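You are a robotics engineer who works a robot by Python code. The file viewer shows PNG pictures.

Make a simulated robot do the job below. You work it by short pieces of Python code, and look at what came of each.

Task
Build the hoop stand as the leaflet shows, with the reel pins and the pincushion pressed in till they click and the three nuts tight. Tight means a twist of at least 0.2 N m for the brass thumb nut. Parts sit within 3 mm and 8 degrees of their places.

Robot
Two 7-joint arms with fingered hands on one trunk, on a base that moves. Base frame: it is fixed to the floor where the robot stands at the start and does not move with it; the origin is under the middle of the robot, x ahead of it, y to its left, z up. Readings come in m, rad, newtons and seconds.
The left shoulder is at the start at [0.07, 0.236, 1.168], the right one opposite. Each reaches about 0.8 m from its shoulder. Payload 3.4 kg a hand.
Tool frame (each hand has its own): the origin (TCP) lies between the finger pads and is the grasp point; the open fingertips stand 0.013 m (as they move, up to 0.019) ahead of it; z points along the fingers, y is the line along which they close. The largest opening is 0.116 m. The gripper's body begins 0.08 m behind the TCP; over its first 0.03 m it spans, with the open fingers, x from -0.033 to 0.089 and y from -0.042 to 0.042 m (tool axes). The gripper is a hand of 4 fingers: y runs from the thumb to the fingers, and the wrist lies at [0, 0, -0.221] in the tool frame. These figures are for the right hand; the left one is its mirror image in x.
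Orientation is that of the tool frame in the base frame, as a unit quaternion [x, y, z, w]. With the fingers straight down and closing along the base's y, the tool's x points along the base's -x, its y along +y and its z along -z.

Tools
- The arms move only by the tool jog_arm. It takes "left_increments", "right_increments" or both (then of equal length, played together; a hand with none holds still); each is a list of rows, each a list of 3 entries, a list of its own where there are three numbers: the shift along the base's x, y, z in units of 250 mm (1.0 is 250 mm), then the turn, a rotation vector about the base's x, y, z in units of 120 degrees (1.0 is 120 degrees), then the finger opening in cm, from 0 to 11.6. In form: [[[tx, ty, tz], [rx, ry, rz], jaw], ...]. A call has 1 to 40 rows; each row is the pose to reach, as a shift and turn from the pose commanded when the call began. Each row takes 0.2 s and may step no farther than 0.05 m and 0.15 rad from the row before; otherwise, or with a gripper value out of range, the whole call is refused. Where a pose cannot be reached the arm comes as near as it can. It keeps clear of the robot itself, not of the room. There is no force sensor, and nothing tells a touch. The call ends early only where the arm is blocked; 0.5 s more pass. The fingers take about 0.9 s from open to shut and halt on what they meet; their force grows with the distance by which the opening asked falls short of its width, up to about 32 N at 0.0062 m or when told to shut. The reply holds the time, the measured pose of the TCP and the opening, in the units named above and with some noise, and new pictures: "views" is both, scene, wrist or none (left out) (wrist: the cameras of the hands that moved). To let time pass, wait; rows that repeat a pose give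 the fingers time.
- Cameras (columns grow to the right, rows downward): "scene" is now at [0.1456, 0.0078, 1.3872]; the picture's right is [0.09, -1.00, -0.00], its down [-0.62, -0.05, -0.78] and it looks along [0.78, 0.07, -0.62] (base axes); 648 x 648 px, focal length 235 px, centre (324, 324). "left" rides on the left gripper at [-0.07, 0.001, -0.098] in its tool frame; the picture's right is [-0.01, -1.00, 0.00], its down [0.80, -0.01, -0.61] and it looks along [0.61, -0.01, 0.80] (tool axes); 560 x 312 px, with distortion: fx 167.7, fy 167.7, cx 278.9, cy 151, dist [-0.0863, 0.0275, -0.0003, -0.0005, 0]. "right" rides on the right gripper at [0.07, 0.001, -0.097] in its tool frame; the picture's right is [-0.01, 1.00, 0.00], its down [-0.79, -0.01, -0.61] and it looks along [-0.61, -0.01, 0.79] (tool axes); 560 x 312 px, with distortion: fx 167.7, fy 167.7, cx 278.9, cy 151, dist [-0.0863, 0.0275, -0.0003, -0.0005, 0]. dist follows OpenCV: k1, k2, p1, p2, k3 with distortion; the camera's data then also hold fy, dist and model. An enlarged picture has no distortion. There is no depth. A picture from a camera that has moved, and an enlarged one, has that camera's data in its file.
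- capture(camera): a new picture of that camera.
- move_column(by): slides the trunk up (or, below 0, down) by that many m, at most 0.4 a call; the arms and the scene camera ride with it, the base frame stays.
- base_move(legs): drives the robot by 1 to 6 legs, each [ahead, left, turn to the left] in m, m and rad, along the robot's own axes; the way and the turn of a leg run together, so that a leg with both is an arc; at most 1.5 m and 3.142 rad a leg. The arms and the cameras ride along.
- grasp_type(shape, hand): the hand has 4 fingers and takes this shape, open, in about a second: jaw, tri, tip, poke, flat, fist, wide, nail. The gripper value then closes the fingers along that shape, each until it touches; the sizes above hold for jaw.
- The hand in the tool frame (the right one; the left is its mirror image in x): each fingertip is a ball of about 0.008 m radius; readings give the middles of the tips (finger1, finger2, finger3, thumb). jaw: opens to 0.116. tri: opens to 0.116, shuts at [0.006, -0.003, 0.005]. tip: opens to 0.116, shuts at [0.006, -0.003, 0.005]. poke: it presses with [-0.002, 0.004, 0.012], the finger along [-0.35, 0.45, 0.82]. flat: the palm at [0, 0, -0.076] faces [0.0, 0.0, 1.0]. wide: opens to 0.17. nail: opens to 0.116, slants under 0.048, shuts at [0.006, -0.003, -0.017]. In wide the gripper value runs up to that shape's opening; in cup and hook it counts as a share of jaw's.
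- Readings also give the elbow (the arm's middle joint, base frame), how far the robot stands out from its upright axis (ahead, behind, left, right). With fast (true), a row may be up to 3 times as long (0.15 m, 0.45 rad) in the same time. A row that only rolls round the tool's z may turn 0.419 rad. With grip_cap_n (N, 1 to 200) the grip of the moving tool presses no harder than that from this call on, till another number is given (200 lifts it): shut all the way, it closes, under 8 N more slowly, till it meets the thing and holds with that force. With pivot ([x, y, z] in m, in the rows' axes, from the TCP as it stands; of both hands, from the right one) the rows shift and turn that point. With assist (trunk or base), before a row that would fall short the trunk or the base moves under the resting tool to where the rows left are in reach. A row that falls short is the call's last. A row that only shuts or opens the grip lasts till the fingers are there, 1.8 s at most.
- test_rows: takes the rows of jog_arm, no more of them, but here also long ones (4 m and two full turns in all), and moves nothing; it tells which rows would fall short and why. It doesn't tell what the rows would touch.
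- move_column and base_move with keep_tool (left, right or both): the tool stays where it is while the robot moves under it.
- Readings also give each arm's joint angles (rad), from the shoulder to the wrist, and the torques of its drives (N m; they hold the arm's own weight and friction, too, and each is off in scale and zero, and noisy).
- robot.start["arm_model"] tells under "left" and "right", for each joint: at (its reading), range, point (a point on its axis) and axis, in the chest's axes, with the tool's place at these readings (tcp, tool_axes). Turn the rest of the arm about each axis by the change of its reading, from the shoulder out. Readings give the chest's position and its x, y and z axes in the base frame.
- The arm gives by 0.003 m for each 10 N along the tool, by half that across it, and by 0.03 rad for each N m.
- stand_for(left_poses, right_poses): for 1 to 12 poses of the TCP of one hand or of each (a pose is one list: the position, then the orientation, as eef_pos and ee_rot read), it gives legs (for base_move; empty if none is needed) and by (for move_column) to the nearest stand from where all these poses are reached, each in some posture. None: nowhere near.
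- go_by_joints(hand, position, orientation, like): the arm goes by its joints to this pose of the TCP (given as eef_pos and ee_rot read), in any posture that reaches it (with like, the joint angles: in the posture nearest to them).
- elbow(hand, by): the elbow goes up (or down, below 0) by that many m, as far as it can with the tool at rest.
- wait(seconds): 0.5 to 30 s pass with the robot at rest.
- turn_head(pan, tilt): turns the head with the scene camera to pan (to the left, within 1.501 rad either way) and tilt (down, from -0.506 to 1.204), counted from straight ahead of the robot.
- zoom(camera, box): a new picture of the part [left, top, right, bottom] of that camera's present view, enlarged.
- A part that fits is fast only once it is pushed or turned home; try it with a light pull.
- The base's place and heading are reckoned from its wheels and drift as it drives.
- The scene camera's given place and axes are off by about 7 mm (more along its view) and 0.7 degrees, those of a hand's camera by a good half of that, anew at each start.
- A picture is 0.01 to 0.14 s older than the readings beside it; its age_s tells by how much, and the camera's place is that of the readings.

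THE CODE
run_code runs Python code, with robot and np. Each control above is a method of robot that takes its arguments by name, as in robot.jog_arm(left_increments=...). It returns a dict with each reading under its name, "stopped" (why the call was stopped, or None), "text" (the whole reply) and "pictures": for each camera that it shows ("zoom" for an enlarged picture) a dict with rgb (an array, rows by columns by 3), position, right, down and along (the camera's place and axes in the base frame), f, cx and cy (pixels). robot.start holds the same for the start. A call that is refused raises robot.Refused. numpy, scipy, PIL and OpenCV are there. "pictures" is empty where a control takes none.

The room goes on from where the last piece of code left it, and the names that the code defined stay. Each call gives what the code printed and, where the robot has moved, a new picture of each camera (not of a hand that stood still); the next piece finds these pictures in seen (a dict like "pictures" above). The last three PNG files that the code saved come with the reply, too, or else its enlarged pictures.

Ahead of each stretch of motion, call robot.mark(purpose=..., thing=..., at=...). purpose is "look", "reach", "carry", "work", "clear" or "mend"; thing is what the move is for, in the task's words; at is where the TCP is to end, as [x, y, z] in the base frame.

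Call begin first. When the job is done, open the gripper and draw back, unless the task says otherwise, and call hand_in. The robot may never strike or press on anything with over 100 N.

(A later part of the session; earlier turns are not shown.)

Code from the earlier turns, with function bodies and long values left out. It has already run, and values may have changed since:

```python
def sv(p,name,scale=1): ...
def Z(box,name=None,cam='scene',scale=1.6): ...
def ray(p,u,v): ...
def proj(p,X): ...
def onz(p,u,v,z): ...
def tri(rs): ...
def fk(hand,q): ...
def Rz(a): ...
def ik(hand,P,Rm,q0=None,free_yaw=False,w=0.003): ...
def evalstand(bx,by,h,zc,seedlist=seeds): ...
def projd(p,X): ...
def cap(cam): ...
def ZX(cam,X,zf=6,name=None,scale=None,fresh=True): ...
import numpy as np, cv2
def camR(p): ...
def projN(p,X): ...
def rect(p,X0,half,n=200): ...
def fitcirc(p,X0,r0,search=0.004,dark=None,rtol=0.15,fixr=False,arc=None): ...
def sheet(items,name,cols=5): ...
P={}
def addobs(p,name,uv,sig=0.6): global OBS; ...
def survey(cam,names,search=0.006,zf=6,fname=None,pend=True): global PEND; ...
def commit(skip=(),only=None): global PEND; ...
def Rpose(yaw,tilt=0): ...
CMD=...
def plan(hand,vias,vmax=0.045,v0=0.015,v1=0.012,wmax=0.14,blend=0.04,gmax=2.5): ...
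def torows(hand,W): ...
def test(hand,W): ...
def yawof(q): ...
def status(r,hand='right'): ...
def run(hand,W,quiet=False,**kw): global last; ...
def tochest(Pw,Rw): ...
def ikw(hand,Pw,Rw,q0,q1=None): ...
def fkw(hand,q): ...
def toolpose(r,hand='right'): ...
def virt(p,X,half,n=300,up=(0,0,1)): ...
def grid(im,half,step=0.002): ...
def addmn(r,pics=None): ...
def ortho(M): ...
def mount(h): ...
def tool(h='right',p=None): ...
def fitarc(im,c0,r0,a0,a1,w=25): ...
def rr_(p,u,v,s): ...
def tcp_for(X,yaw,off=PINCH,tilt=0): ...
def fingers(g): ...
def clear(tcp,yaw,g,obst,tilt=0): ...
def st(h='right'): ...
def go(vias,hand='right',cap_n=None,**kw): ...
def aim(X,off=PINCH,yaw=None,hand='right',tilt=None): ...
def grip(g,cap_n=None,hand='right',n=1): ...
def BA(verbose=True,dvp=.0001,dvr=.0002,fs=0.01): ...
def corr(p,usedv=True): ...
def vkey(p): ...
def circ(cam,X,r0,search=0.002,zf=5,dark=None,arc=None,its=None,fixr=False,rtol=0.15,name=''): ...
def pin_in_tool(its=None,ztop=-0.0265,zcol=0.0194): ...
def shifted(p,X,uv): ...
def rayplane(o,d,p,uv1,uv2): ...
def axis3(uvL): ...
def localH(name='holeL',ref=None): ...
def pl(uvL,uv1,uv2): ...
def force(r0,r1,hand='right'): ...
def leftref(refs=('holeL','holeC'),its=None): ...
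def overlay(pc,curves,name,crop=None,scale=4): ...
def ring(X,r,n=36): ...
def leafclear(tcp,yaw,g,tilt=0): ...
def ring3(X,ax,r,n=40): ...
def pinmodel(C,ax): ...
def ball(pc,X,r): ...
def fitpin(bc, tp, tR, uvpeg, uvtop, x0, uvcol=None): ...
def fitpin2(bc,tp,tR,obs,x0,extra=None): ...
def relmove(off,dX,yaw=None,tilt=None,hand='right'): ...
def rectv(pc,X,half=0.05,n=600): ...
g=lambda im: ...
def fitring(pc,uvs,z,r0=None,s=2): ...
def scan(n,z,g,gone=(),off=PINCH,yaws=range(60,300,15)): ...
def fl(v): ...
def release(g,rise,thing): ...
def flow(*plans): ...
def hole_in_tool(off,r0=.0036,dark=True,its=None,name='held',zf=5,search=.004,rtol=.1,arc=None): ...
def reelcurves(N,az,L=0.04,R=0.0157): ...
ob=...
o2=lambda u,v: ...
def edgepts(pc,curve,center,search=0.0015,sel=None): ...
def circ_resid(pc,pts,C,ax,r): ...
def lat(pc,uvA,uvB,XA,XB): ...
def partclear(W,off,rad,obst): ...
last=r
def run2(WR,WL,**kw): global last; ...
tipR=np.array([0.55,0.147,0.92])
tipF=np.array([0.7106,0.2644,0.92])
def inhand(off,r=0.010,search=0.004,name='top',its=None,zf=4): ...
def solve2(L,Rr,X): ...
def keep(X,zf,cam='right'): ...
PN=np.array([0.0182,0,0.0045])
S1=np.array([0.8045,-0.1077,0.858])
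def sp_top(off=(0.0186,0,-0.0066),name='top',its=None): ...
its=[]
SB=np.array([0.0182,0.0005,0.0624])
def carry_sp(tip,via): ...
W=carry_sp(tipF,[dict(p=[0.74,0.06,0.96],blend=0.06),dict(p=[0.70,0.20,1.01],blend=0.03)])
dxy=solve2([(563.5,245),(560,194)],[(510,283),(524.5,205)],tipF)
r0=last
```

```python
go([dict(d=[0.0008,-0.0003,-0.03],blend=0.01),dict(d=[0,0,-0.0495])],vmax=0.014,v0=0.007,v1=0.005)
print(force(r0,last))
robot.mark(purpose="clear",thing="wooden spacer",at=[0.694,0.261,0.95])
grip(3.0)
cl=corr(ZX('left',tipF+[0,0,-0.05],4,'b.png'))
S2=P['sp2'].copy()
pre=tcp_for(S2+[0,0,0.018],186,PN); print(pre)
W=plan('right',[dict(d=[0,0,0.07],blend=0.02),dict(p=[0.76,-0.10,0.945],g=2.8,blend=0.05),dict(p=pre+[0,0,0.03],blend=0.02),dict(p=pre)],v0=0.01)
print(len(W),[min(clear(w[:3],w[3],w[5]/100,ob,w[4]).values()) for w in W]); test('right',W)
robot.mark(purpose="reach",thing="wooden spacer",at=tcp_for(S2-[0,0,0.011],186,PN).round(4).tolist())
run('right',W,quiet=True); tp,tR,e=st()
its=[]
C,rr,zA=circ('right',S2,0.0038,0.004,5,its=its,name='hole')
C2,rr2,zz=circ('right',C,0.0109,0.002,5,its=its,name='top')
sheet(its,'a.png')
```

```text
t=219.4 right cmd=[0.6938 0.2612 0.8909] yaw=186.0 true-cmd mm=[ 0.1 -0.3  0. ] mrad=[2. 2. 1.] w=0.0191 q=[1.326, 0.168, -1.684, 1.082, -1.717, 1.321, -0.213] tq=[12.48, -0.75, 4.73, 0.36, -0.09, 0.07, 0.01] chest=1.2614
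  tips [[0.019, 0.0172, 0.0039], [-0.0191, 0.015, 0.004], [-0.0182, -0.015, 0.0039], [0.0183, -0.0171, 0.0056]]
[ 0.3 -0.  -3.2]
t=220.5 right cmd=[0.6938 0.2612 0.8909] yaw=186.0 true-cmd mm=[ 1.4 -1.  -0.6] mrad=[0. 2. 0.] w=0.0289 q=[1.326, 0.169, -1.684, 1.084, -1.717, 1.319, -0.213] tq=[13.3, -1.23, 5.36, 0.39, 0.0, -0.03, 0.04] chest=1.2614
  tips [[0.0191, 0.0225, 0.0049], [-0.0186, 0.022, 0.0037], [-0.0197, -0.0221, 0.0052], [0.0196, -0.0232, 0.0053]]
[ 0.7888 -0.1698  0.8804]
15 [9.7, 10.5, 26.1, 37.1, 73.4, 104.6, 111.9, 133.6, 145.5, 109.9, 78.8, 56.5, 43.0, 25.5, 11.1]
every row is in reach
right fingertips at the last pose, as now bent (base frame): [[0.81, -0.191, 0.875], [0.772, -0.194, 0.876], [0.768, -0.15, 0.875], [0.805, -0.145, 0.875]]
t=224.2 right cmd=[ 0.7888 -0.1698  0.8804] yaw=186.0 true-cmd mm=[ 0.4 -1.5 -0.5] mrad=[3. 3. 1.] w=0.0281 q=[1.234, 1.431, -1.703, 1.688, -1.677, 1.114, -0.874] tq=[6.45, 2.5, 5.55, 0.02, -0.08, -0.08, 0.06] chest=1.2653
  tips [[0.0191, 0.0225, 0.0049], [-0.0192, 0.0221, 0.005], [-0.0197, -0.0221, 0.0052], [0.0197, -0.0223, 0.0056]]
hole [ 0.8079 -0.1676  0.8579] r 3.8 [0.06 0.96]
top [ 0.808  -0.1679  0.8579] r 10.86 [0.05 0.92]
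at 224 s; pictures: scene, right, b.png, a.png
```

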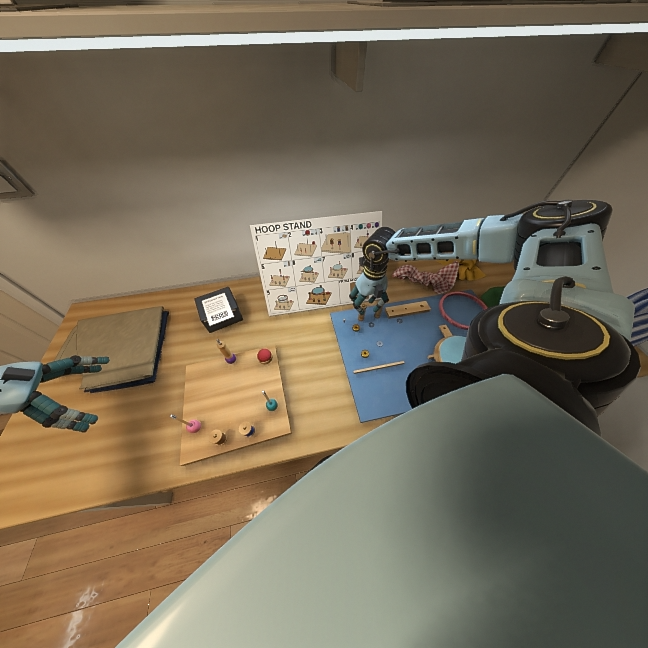

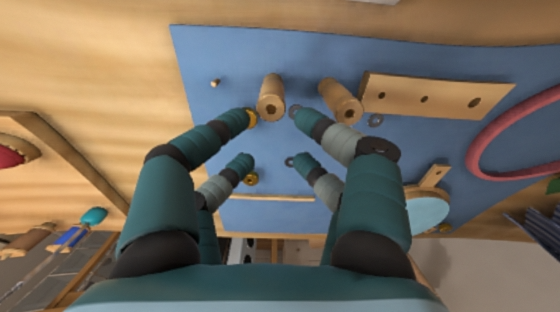

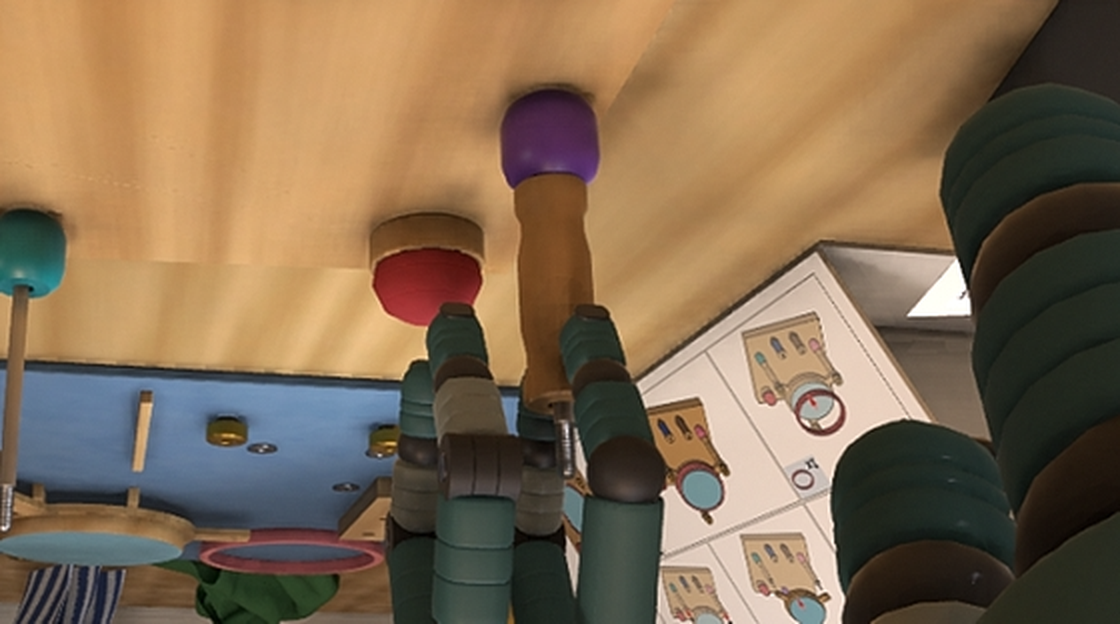

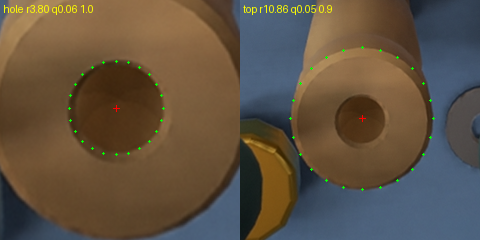

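```python
def down_to(C,want,dz,gain=0.85,**kw):
    tp,tR=tool(); rel=tR.T@(C-tp); d=tR@np.r_[(rel[:2]-want)*gain,0]; print('rel',(rel*1000).round(2),'shift',(d*1000).round(2))
    return go([dict(d=[d[0],d[1],dz],**kw)],v0=0.010,v1=0.005)
down_to(C2,np.array([0.0180,0.0005]),0.8517-CMD['right']['p'][2])
its=[]; C=sp_top(its=its); tp,tR=tool(); rel=tR.T@(C-tp)
if abs(rel[0]-0.0184)<0.0008 and abs(rel[1]-0.0003)<0.0012:
    grip(1.0,cap_n=1.5); sp_top(its=its)
sheet(its,'a.png')
```

```text
rel [19.15 -1.35 21.91] shift [0.81 1.67 0.  ]
t=225.9 right cmd=[ 0.7896 -0.1681  0.8517] yaw=186.0 true-cmd mm=[0.3 0.1 0. ] mrad=[2. 2. 2.] w=0.0281 q=[1.182, 1.375, -1.724, 1.627, -1.688, 1.038, -0.871] tq=[7.07, 2.76, 5.61, 0.5, -0.05, 0.0, 0.09] chest=1.2652
  tips [[0.0191, 0.0225, 0.0049], [-0.0192, 0.0221, 0.005], [-0.0197, -0.0221, 0.0052], [0.0197, -0.0223, 0.0056]]
top t 225.9 in tool [17.78  1.15 -6.6 ] r 10.95 [0.03 0.86]
t=226.9 right cmd=[ 0.7896 -0.1681  0.8517] yaw=186.0 true-cmd mm=[0.4 0.4 0.1] mrad=[2. 2. 2.] w=0.0177 q=[1.182, 1.374, -1.723, 1.625, -1.688, 1.04, -0.871] tq=[7.02, 3.14, 5.71, -0.01, 0.04, -0.04, 0.0] chest=1.2652
  tips [[0.0188, 0.0184, 0.0051], [-0.0191, 0.015, 0.0045], [-0.0188, -0.0151, 0.0042], [0.0193, -0.0165, 0.0045]]
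top t 226.9 in tool [17.05  0.57 -6.6 ] r 10.96 [0.05 0.86]
at 227 s; pictures: scene, right, a.png
```

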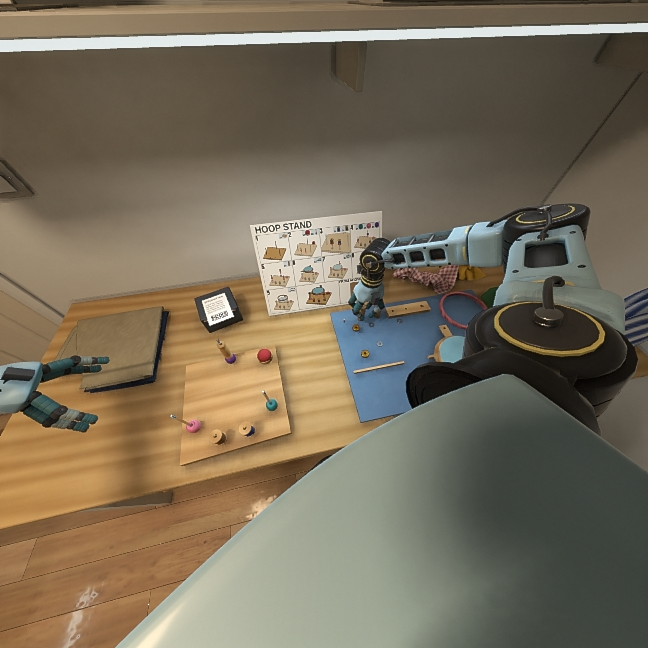

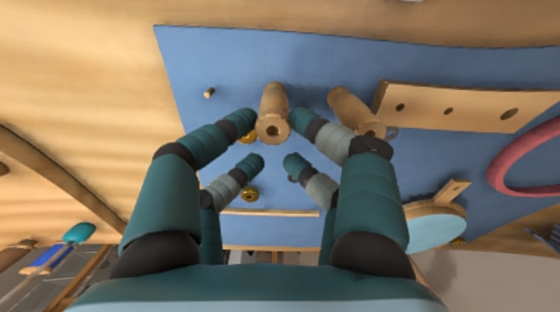

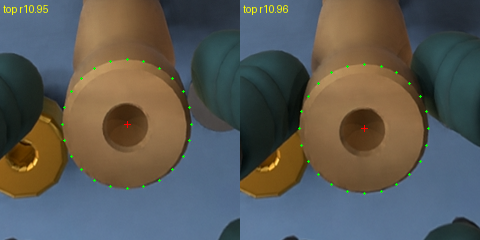

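```python
robot.mark(purpose="carry",thing="wooden spacer",at=tcp_for([0.55,0.147,0.885],186,PN).round(4).tolist())
go([dict(d=[0,0,0.028])],vmax=0.008,v0=0.005,v1=0.008); sp_top(its=its)
tp,tR=tool()
zr=corr(ZX('right',S2+[0,0,0.0],3,'b.png'))
cl=corr(ZX('left',S2,6,'c.png'))
```

```text
t=228.3 right cmd=[ 0.7896 -0.1681  0.8797] yaw=186.0 true-cmd mm=[ 0.2  0.4 -0.5] mrad=[1. 2. 0.] w=0.0158 q=[1.22, 1.422, -1.686, 1.684, -1.682, 1.115, -0.867] tq=[7.36, 3.3, 6.31, 0.04, 0.07, 0.02, -0.02] chest=1.2652
  tips [[0.0188, 0.0184, 0.0051], [-0.0194, 0.0137, 0.004], [-0.0191, -0.014, 0.0037], [0.0189, -0.0165, 0.0051]]
top t 228.3 in tool [17.18  1.16 -6.6 ] r 10.9 [0.04 0.9 ]
at 228 s; pictures: scene, right, b.png, c.png
```

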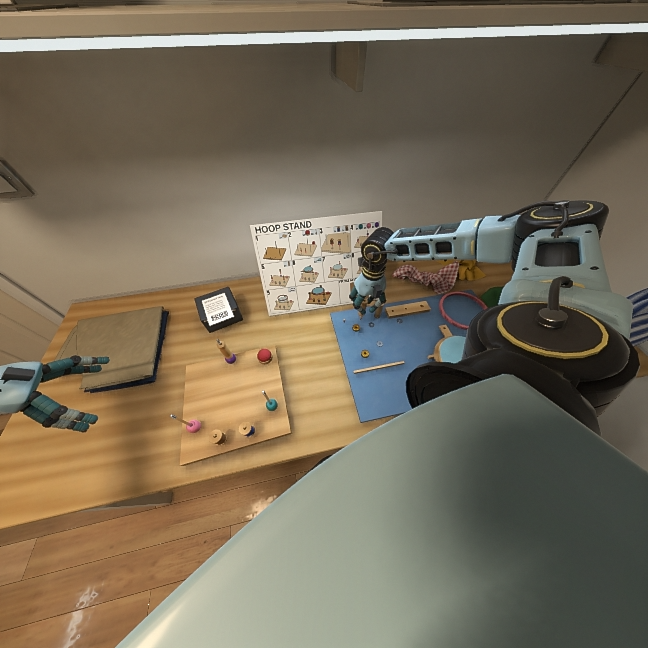

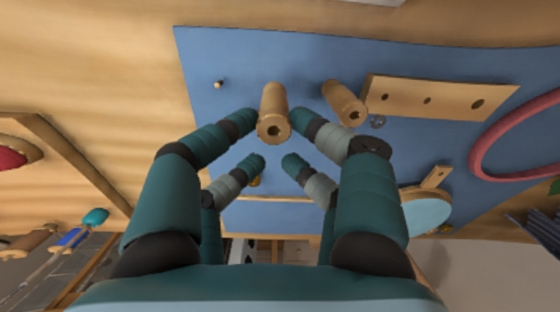

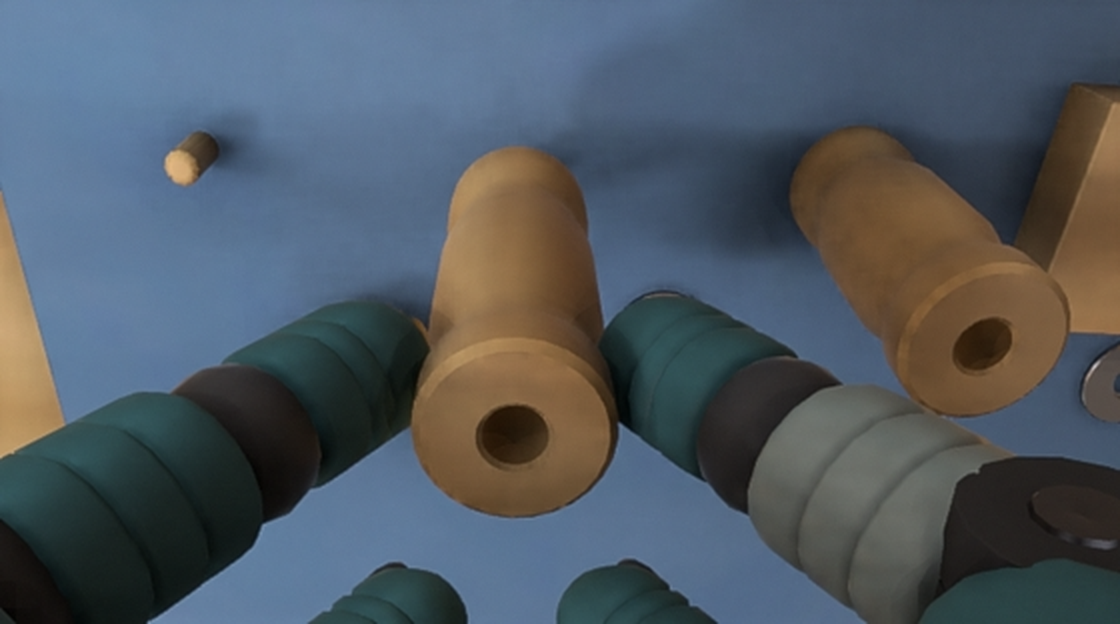

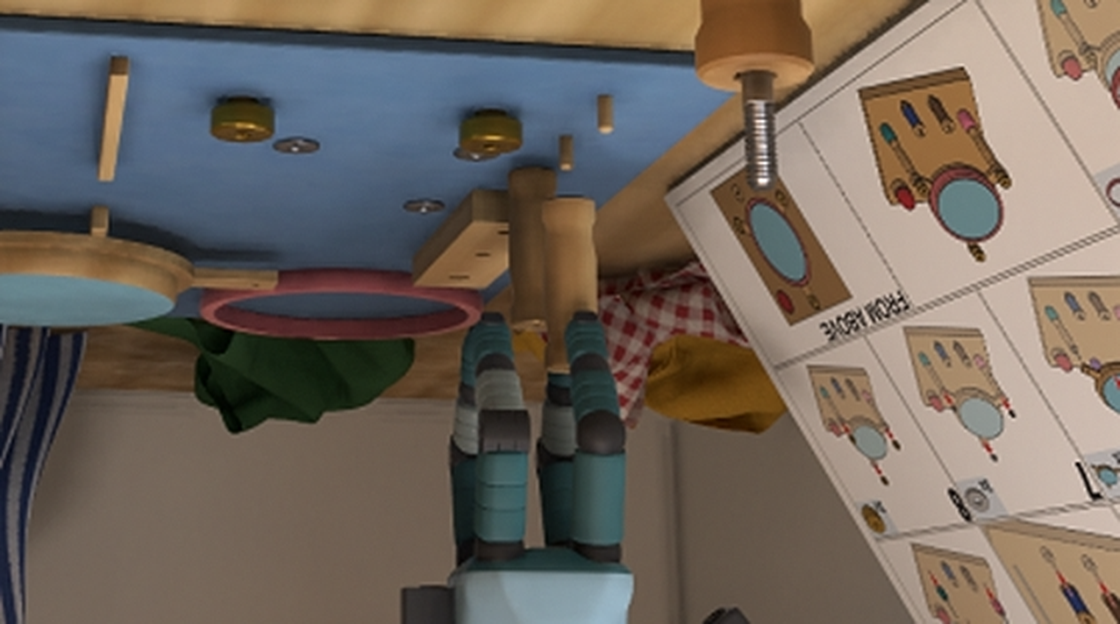

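```python
del ob['sp2']
SB=np.array([0.0178,0.0008,0.0624])
W=carry_sp(tipR,[dict(d=[-0.02,0.015,0.03],blend=0.02),dict(p=[0.60,0.06,1.0],blend=0.04)])
run('right',W,quiet=True); tp,tR,e=st(); sp_top()
zr=corr(ZX('right',tipR+[0,0,0.02],3.5,'a.png'))
cl=corr(ZX('left',tipR+[0,0,0.02],6,'b.png'))
```

```text
15 [41.6, 61.1, 90.4, 126.1, 162.7, 194.2, 167.0, 141.3, 116.2, 94.2, 79.8, 75.7, 73.1, 64.1, 57.1] [44, 56, 83, 118, 154, 185, 164, 149, 125, 90, 57, 34, 25, 15, 8]
every row is in reach
right fingertips at the last pose, as now bent (base frame): [[0.553, 0.13, 0.985], [0.515, 0.13, 0.986], [0.512, 0.158, 0.986], [0.55, 0.164, 0.985]]
t=232.5 right cmd=[0.5322 0.1459 0.9904] yaw=186.0 true-cmd mm=[ 0.2 -0.5 -0.7] mrad=[0. 1. 2.] w=0.0151 q=[1.452, 0.557, -1.634, 2.155, -1.728, 1.518, 0.449] tq=[9.23, -0.14, 5.87, 1.09, -0.04, -0.07, 0.02] chest=1.2642
  tips [[0.0192, 0.0176, 0.0057], [-0.0194, 0.0137, 0.004], [-0.0191, -0.014, 0.0037], [0.0189, -0.0165, 0.0051]]
top t 232.5 in tool [15.24  0.94 -6.6 ] r 10.72 [0.09 0.78]
at 232 s; pictures: scene, right, a.png, b.png
```

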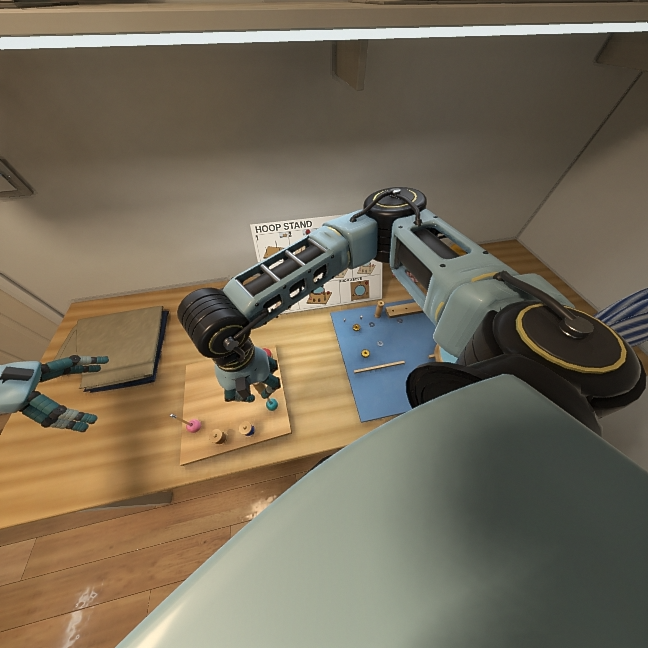

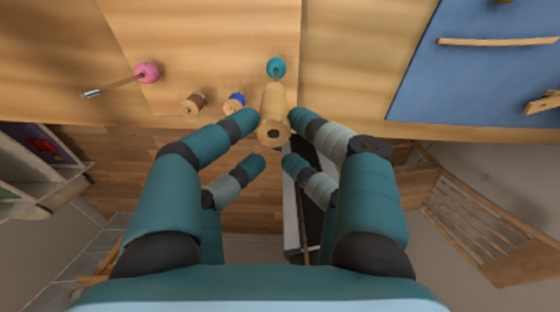

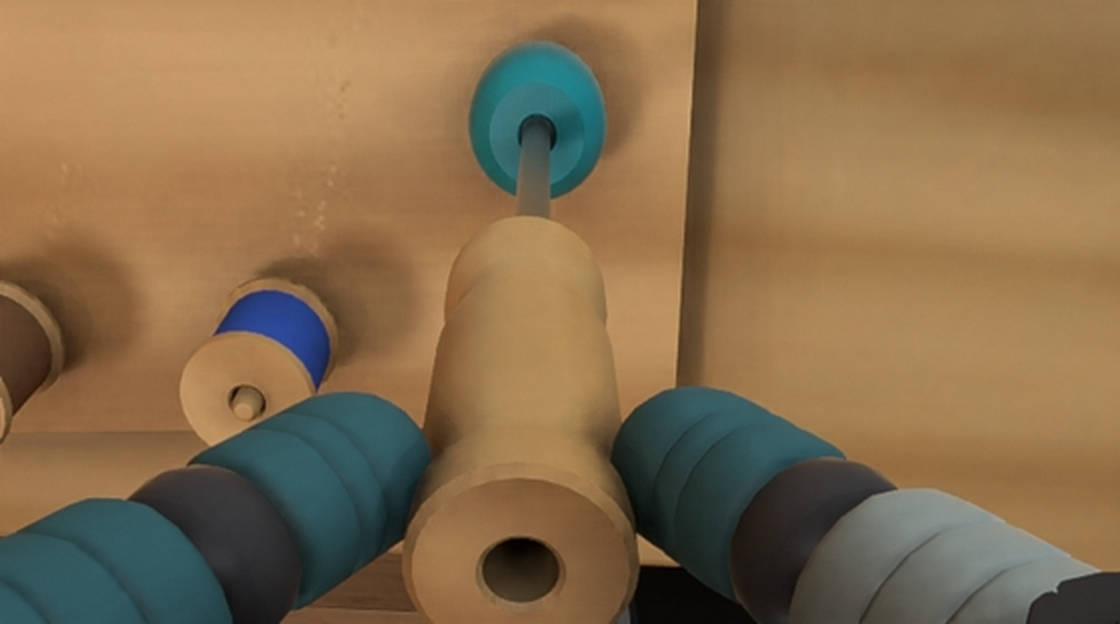

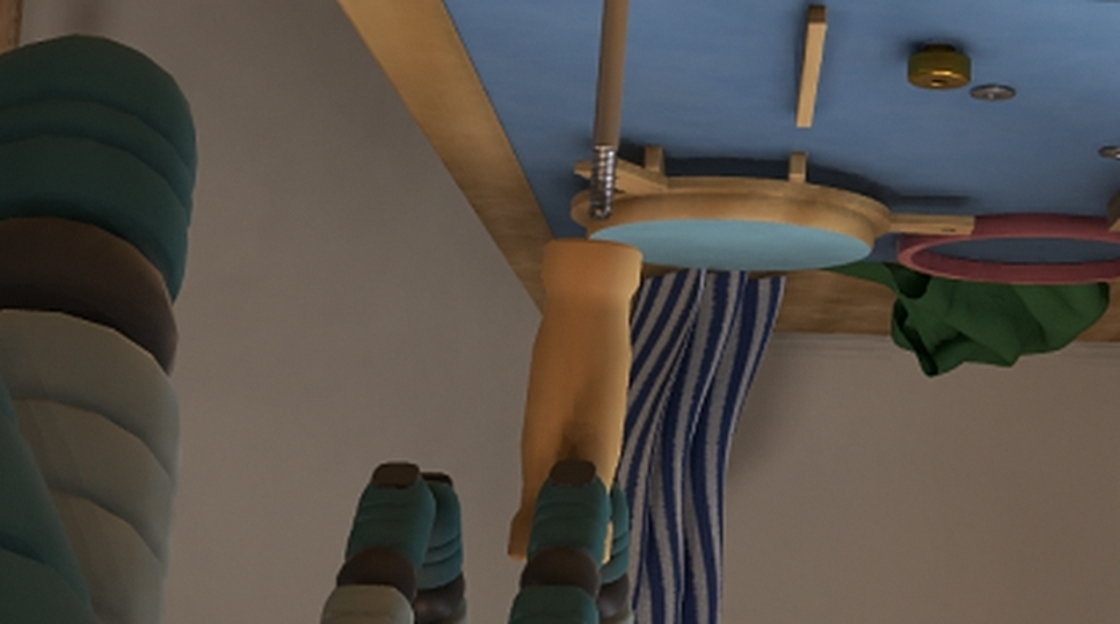

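```python
dxy=solve2([(593,255),(601,212)],[(526,295),(533.5,215)],tipR)
r0=last
go([dict(d=[dxy[0]+0.0003,dxy[1]*0.85,-0.005],blend=0.002),dict(d=[0.001,0,-0.020])],vmax=0.006,v0=0.005,v1=0.005)
sp_top((0.0145,0,-0.0066))
zr=corr(ZX('right',tipR+[0,0,0.0],3.5,'a.png'))
cl=corr(ZX('left',tipR+[0,0,0.0],6,'b.png'))
```

```text
left -1.09 right -0.67 move [ 1.07 -0.63] z 0.9299 0.9198
t=234.0 right cmd=[0.5346 0.1454 0.9654] yaw=186.0 true-cmd mm=[-0.3 -0.6 -0.1] mrad=[ 1.  1. -0.] w=0.015 q=[1.412, 0.557, -1.677, 2.135, -1.791, 1.482, 0.438] tq=[8.99, 0.03, 5.33, 1.41, 0.0, -0.07, 0.02] chest=1.2643
  tips [[0.0186, 0.0168, 0.005], [-0.0194, 0.0137, 0.004], [-0.0191, -0.014, 0.0037], [0.0188, -0.0149, 0.0046]]
top t 234.0 in tool [10.16  0.84 -6.6 ] r 11.19 [0.16 0.57]
at 234 s; pictures: scene, right, a.png, b.png
```

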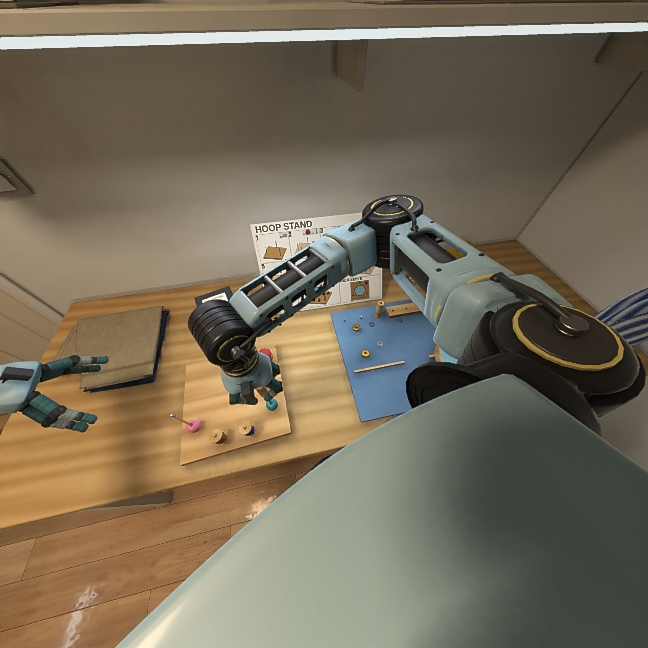

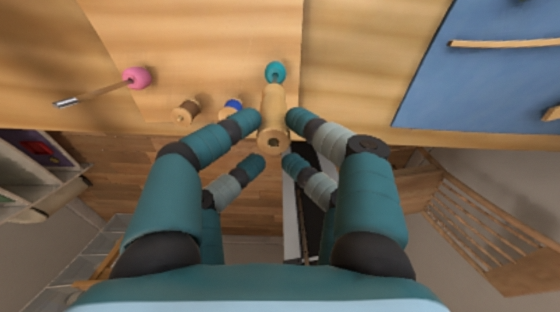

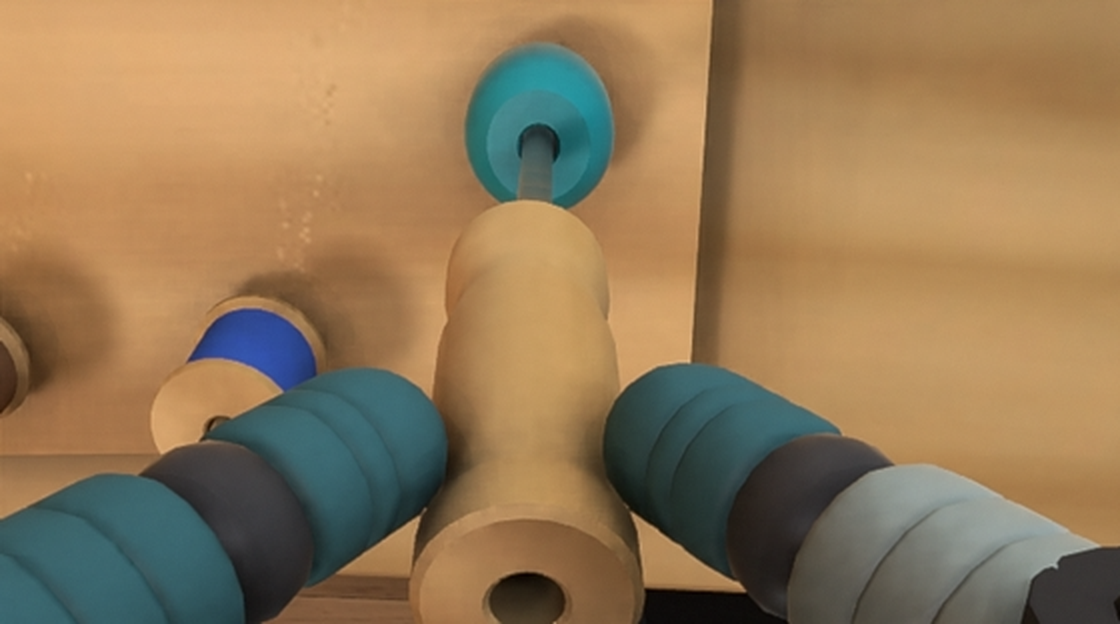

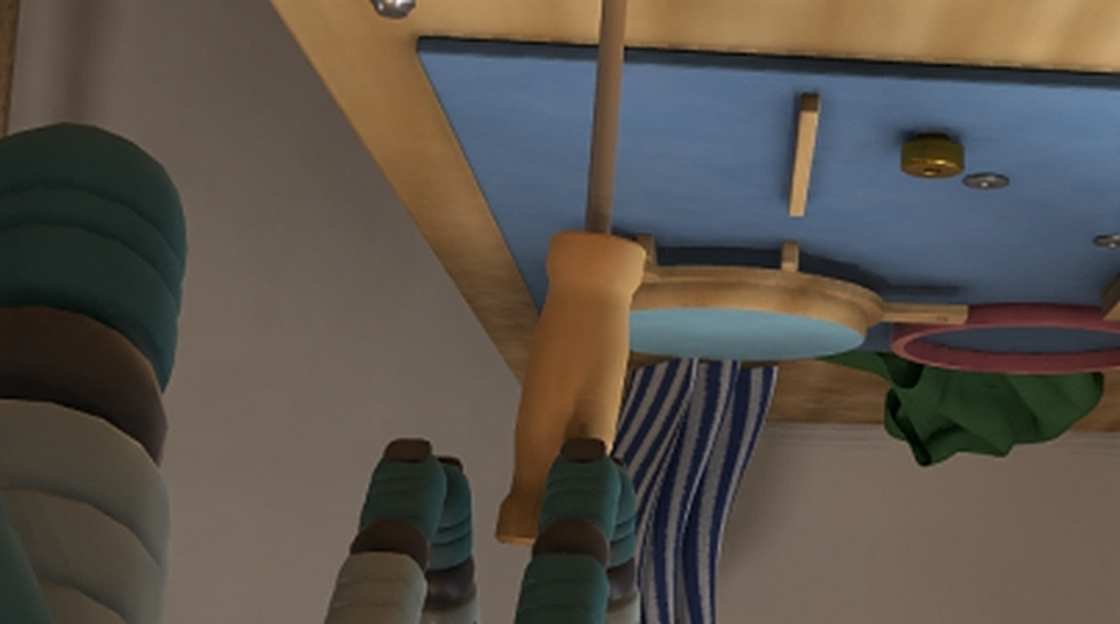

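```python
r0=last
go([dict(d=[-0.002,0,-0.025],blend=0.005)],vmax=0.008,v0=0.006,v1=0.008)
print(force(r0,last))
zr=corr(ZX('right',tipR+[0,0,0.0],3.,'a.png'))
cl=corr(ZX('left',tipR+[0,0,-0.02],6,'b.png'))
```

```text
t=235.4 right cmd=[0.5326 0.1454 0.9404] yaw=186.0 true-cmd mm=[ 0.7 -0.4  0.4] mrad=[ 1. -0.  1.] w=0.0146 q=[1.368, 0.543, -1.719, 2.11, -1.855, 1.443, 0.438] tq=[8.04, -0.68, 4.81, 2.08, 0.38, -0.23, 0.08] chest=1.2643
  tips [[0.0193, 0.017, 0.004], [-0.0194, 0.0137, 0.004], [-0.0191, -0.014, 0.0037], [0.0189, -0.0166, 0.0044]]
[-2.  -0.3 -1. ]
at 235 s; pictures: scene, right, a.png, b.png
```

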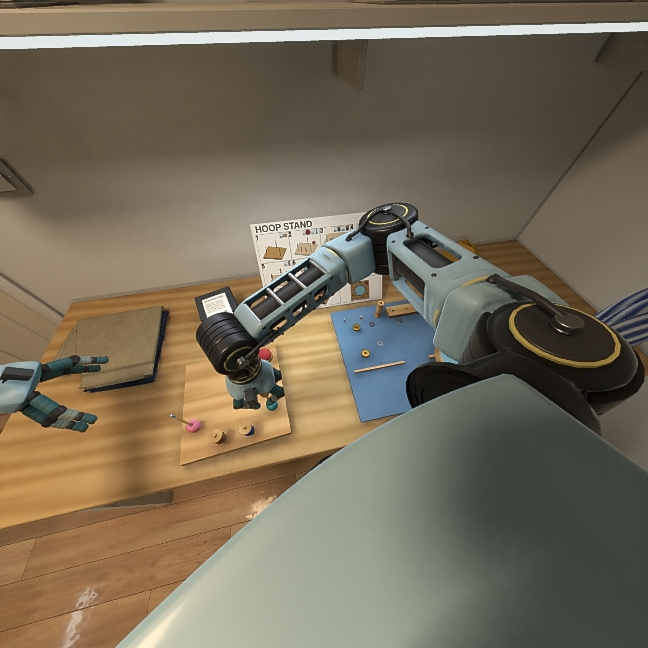

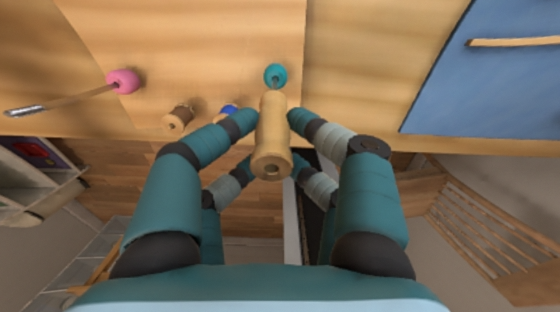

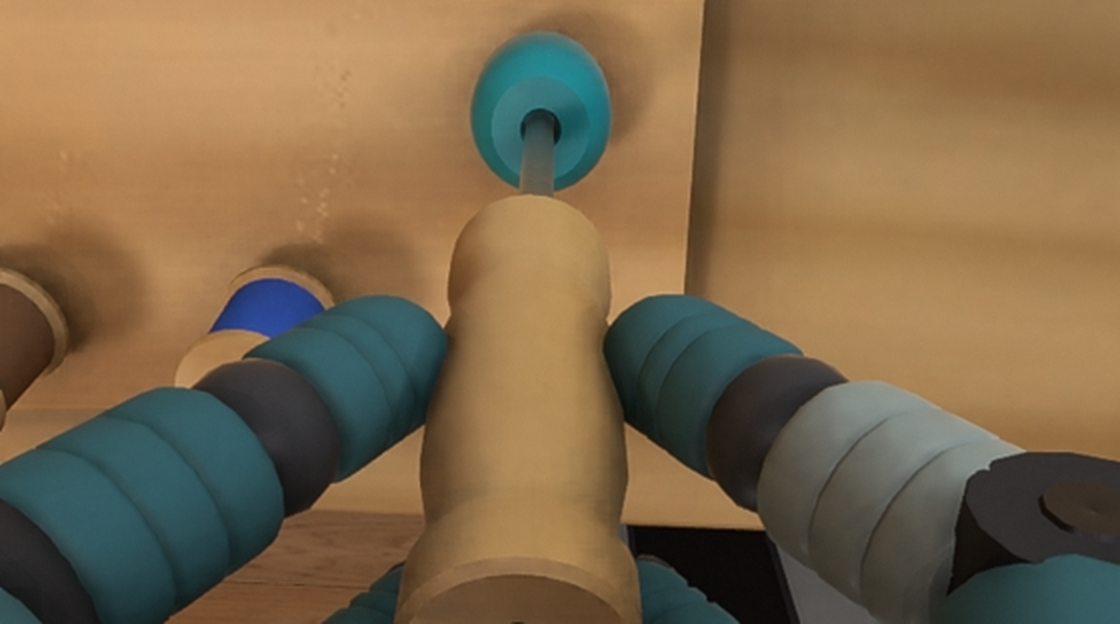

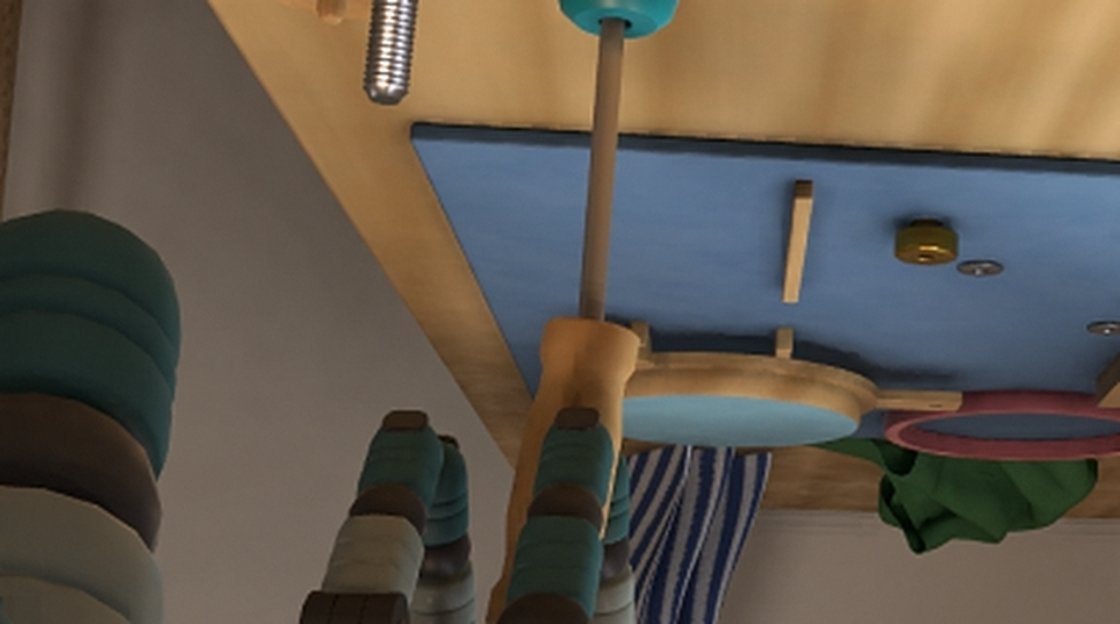

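```python
robot.mark(purpose="mend",thing="wooden spacer",at=CMD['right']['p'].round(4).tolist())
grip(2.8)
zr=corr(ZX('right',tipR+[0,0,0.0],2.5,'a.png'))
cl=corr(ZX('left',tipR+[0,0,-0.04],4.5,'b.png'))
```

```text
t=236.6 right cmd=[0.5326 0.1454 0.9404] yaw=186.0 true-cmd mm=[ 0.   1.4 -0.4] mrad=[1. 2. 2.] w=0.0267 q=[1.367, 0.543, -1.721, 2.108, -1.855, 1.443, 0.438] tq=[9.68, -0.22, 5.78, 1.46, -0.01, -0.02, 0.02] chest=1.2642
  tips [[0.0189, 0.0229, 0.0043], [-0.0189, 0.0218, 0.0053], [-0.0186, -0.0211, 0.0052], [0.0185, -0.0216, 0.0054]]
at 237 s; pictures: scene, right, a.png, b.png
```

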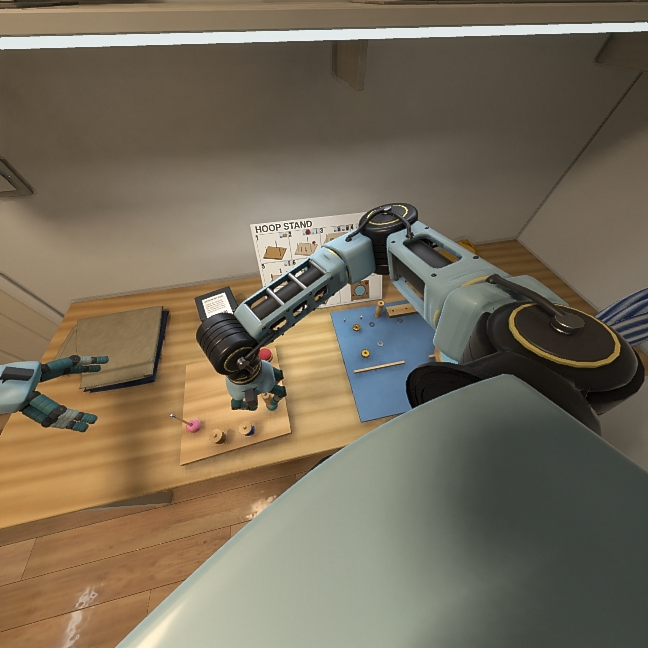

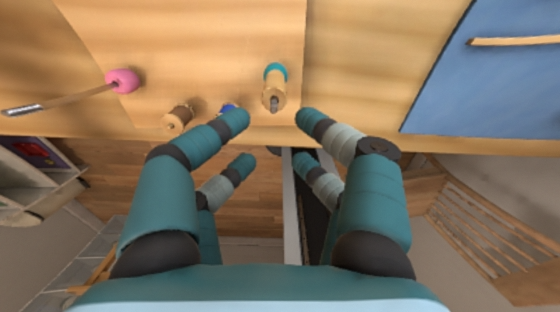

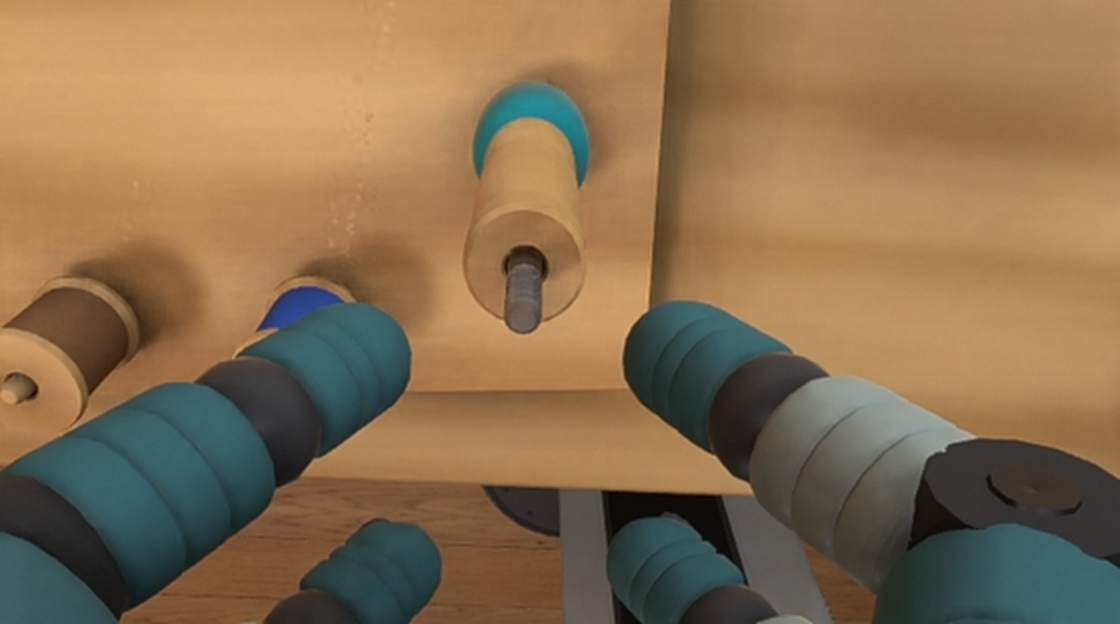

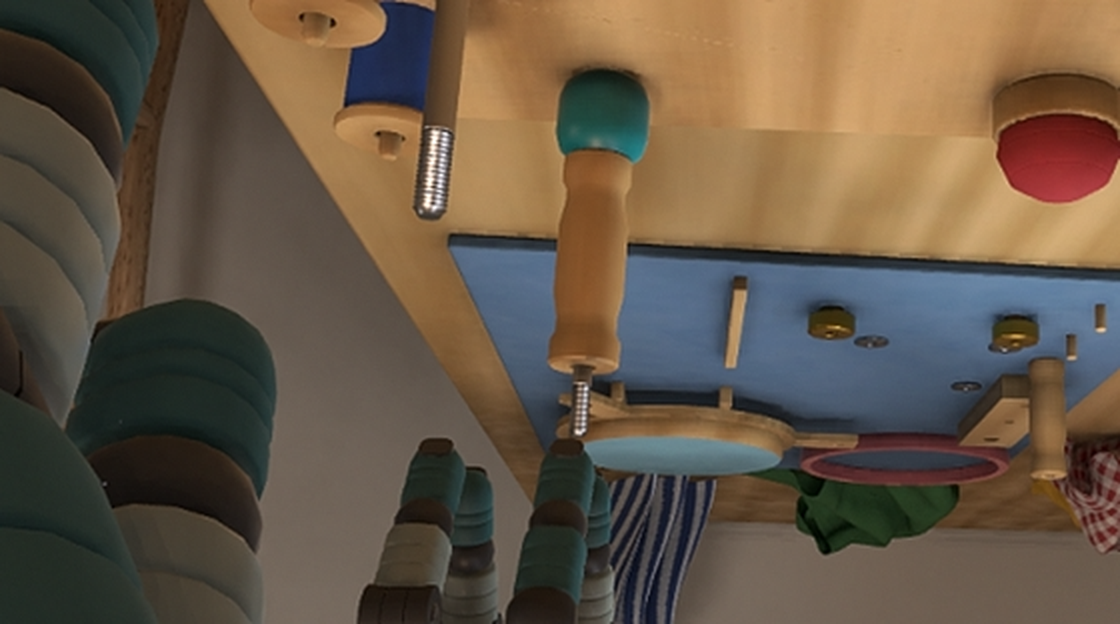

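```python
S3=P['sp3']+[0.0008,0.0003,0]
PN=np.array([0.0187,0.0005,0.0045])
pre=tcp_for(S3+[0,0,0.018],186,PN); print(pre)
W=plan('right',[dict(d=[0.015,-0.02,0.018],blend=0.012),dict(p=[0.75,-0.17,0.94],g=2.8,blend=0.05),dict(p=pre+[0,0,0.03],blend=0.02),dict(p=pre)],v0=0.008)
print(len(W),[min(clear(w[:3],w[3],w[5]/100,ob,w[4]).values()) for w in W]); test('right',W)
robot.mark(purpose="reach",thing="wooden spacer",at=tcp_for(S3-[0,0,0.011],186,PN).round(4).tolist())
run('right',W,quiet=True); tp,tR,e=st()
its=[]
C,rr,zA=circ('right',S3,0.0038,0.004,5,its=its,name='hole')
C2,rr2,zz=circ('right',C,0.0109,0.002,5,its=its,name='top')
down_to(C2,np.array([0.0188,0.0005]),0.8517-CMD['right']['p'][2],gain=0.75)
C=sp_top(its=its); sheet(its,'a.png')
```

```text
[ 0.7914 -0.229   0.8804]
15 [16.5, 25.5, 31.9, 57.0, 92.5, 129.2, 166.4, 171.7, 134.4, 100.6, 71.9, 52.8, 41.0, 24.3, 10.7]
every row is in reach
right fingertips at the last pose, as now bent (base frame): [[0.813, -0.25, 0.875], [0.775, -0.253, 0.875], [0.77, -0.21, 0.875], [0.808, -0.205, 0.875]]
t=240.9 right cmd=[ 0.7914 -0.229   0.8804] yaw=186.0 true-cmd mm=[ 0.7  0.1 -0.4] mrad=[1. 1. 1.] w=0.0266 q=[1.234, 1.532, -1.731, 1.635, -1.618, 1.073, -1.042] tq=[5.57, 2.68, 6.0, 0.2, -0.09, 0.02, 0.05] chest=1.2657
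  tips [[0.0189, 0.0229, 0.0043], [-0.0189, 0.0218, 0.0053], [-0.019, -0.0215, 0.005], [0.0185, -0.0216, 0.0054]]
hole [ 0.8096 -0.2271  0.8579] r 3.89 [0.05 0.93]
top [ 0.8099 -0.2275  0.8579] r 10.95 [0.03 0.85]
rel [17.97  0.43 22.12] shift [-0.62 -0.02  0.  ]
t=241.9 right cmd=[ 0.7908 -0.2291  0.8517] yaw=186.0 true-cmd mm=[ 0.3  0.2 -0.6] mrad=[1. 1. 1.] w=0.0266 q=[1.182, 1.48, -1.758, 1.578, -1.614, 0.995, -1.044] tq=[5.59, 3.35, 5.26, -0.3, -0.03, -0.09, 0.08] chest=1.2657
  tips [[0.0189, 0.0229, 0.0043], [-0.0189, 0.0218, 0.0053], [-0.019, -0.0215, 0.005], [0.0185, -0.0216, 0.0054]]
top t 241.9 in tool [18.75  0.87 -6.6 ] r 10.95 [0.05 0.89]
at 242 s; pictures: scene, right, a.png
```

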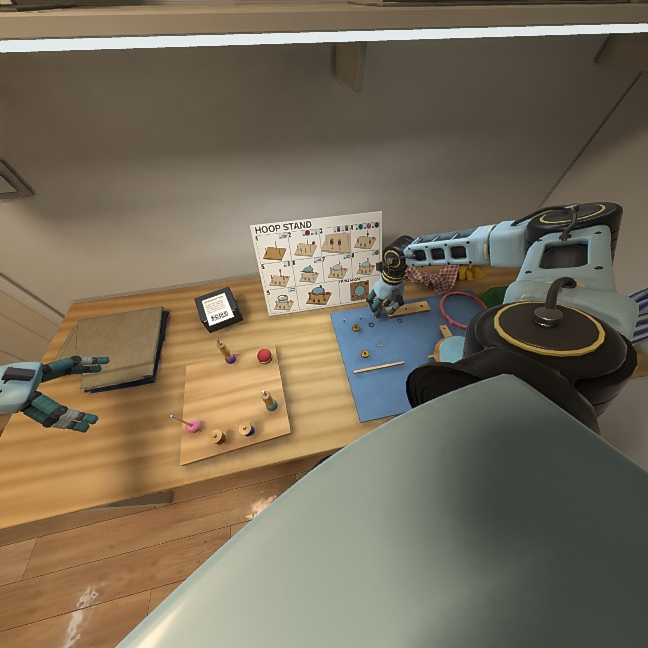

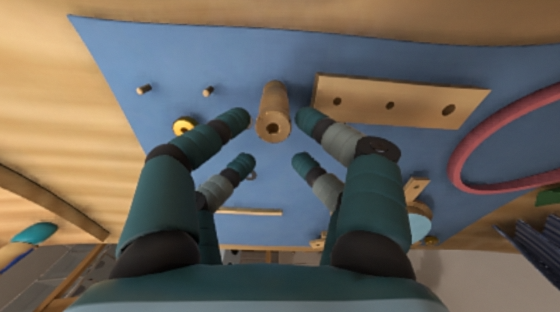

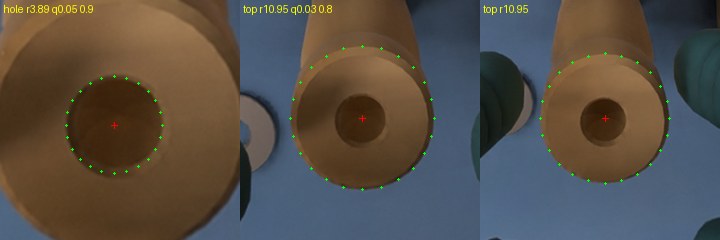

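```python
grip(1.0,cap_n=1.2); sp_top(its=its)
robot.mark(purpose="carry",thing="wooden spacer",at=tcp_for([0.528,0.345,0.885],186,PN).round(4).tolist())
go([dict(d=[0,0,0.028])],vmax=0.008,v0=0.005,v1=0.008); sp_top(its=its)
zr=corr(ZX('right',S3+[0,0,0.0],3,'b.png'))
cl=corr(ZX('left',S3,6,'c.png'))
```

```text
t=242.8 right cmd=[ 0.7908 -0.2291  0.8517] yaw=186.0 true-cmd mm=[ 0.3  0.4 -0.6] mrad=[1. 0. 2.] w=0.0159 q=[1.182, 1.48, -1.758, 1.58, -1.614, 0.993, -1.044] tq=[6.04, 3.21, 5.5, -0.41, 0.01, -0.07, 0.03] chest=1.2657
  tips [[0.0196, 0.0189, 0.0047], [-0.0192, 0.014, 0.0042], [-0.0186, -0.0161, 0.005], [0.0195, -0.016, 0.0055]]
top t 242.8 in tool [18.48  1.38 -6.6 ] r 10.96 [0.04 0.9 ]
t=244.0 right cmd=[ 0.7908 -0.2291  0.8797] yaw=186.0 true-cmd mm=[-1.3  0.6 -0.4] mrad=[3. 2. 2.] w=0.0159 q=[1.215, 1.534, -1.716, 1.642, -1.623, 1.072, -1.037] tq=[6.36, 3.1, 5.94, -0.36, 0.09, 0.04, 0.01] chest=1.2657
  tips [[0.0196, 0.0189, 0.0047], [-0.0182, 0.0145, 0.0043], [-0.0186, -0.0161, 0.005], [0.0195, -0.016, 0.0055]]
top t 244.0 in tool [18.46  1.4  -6.6 ] r 10.97 [0.04 0.83]
at 244 s; pictures: scene, right, b.png, c.png
```

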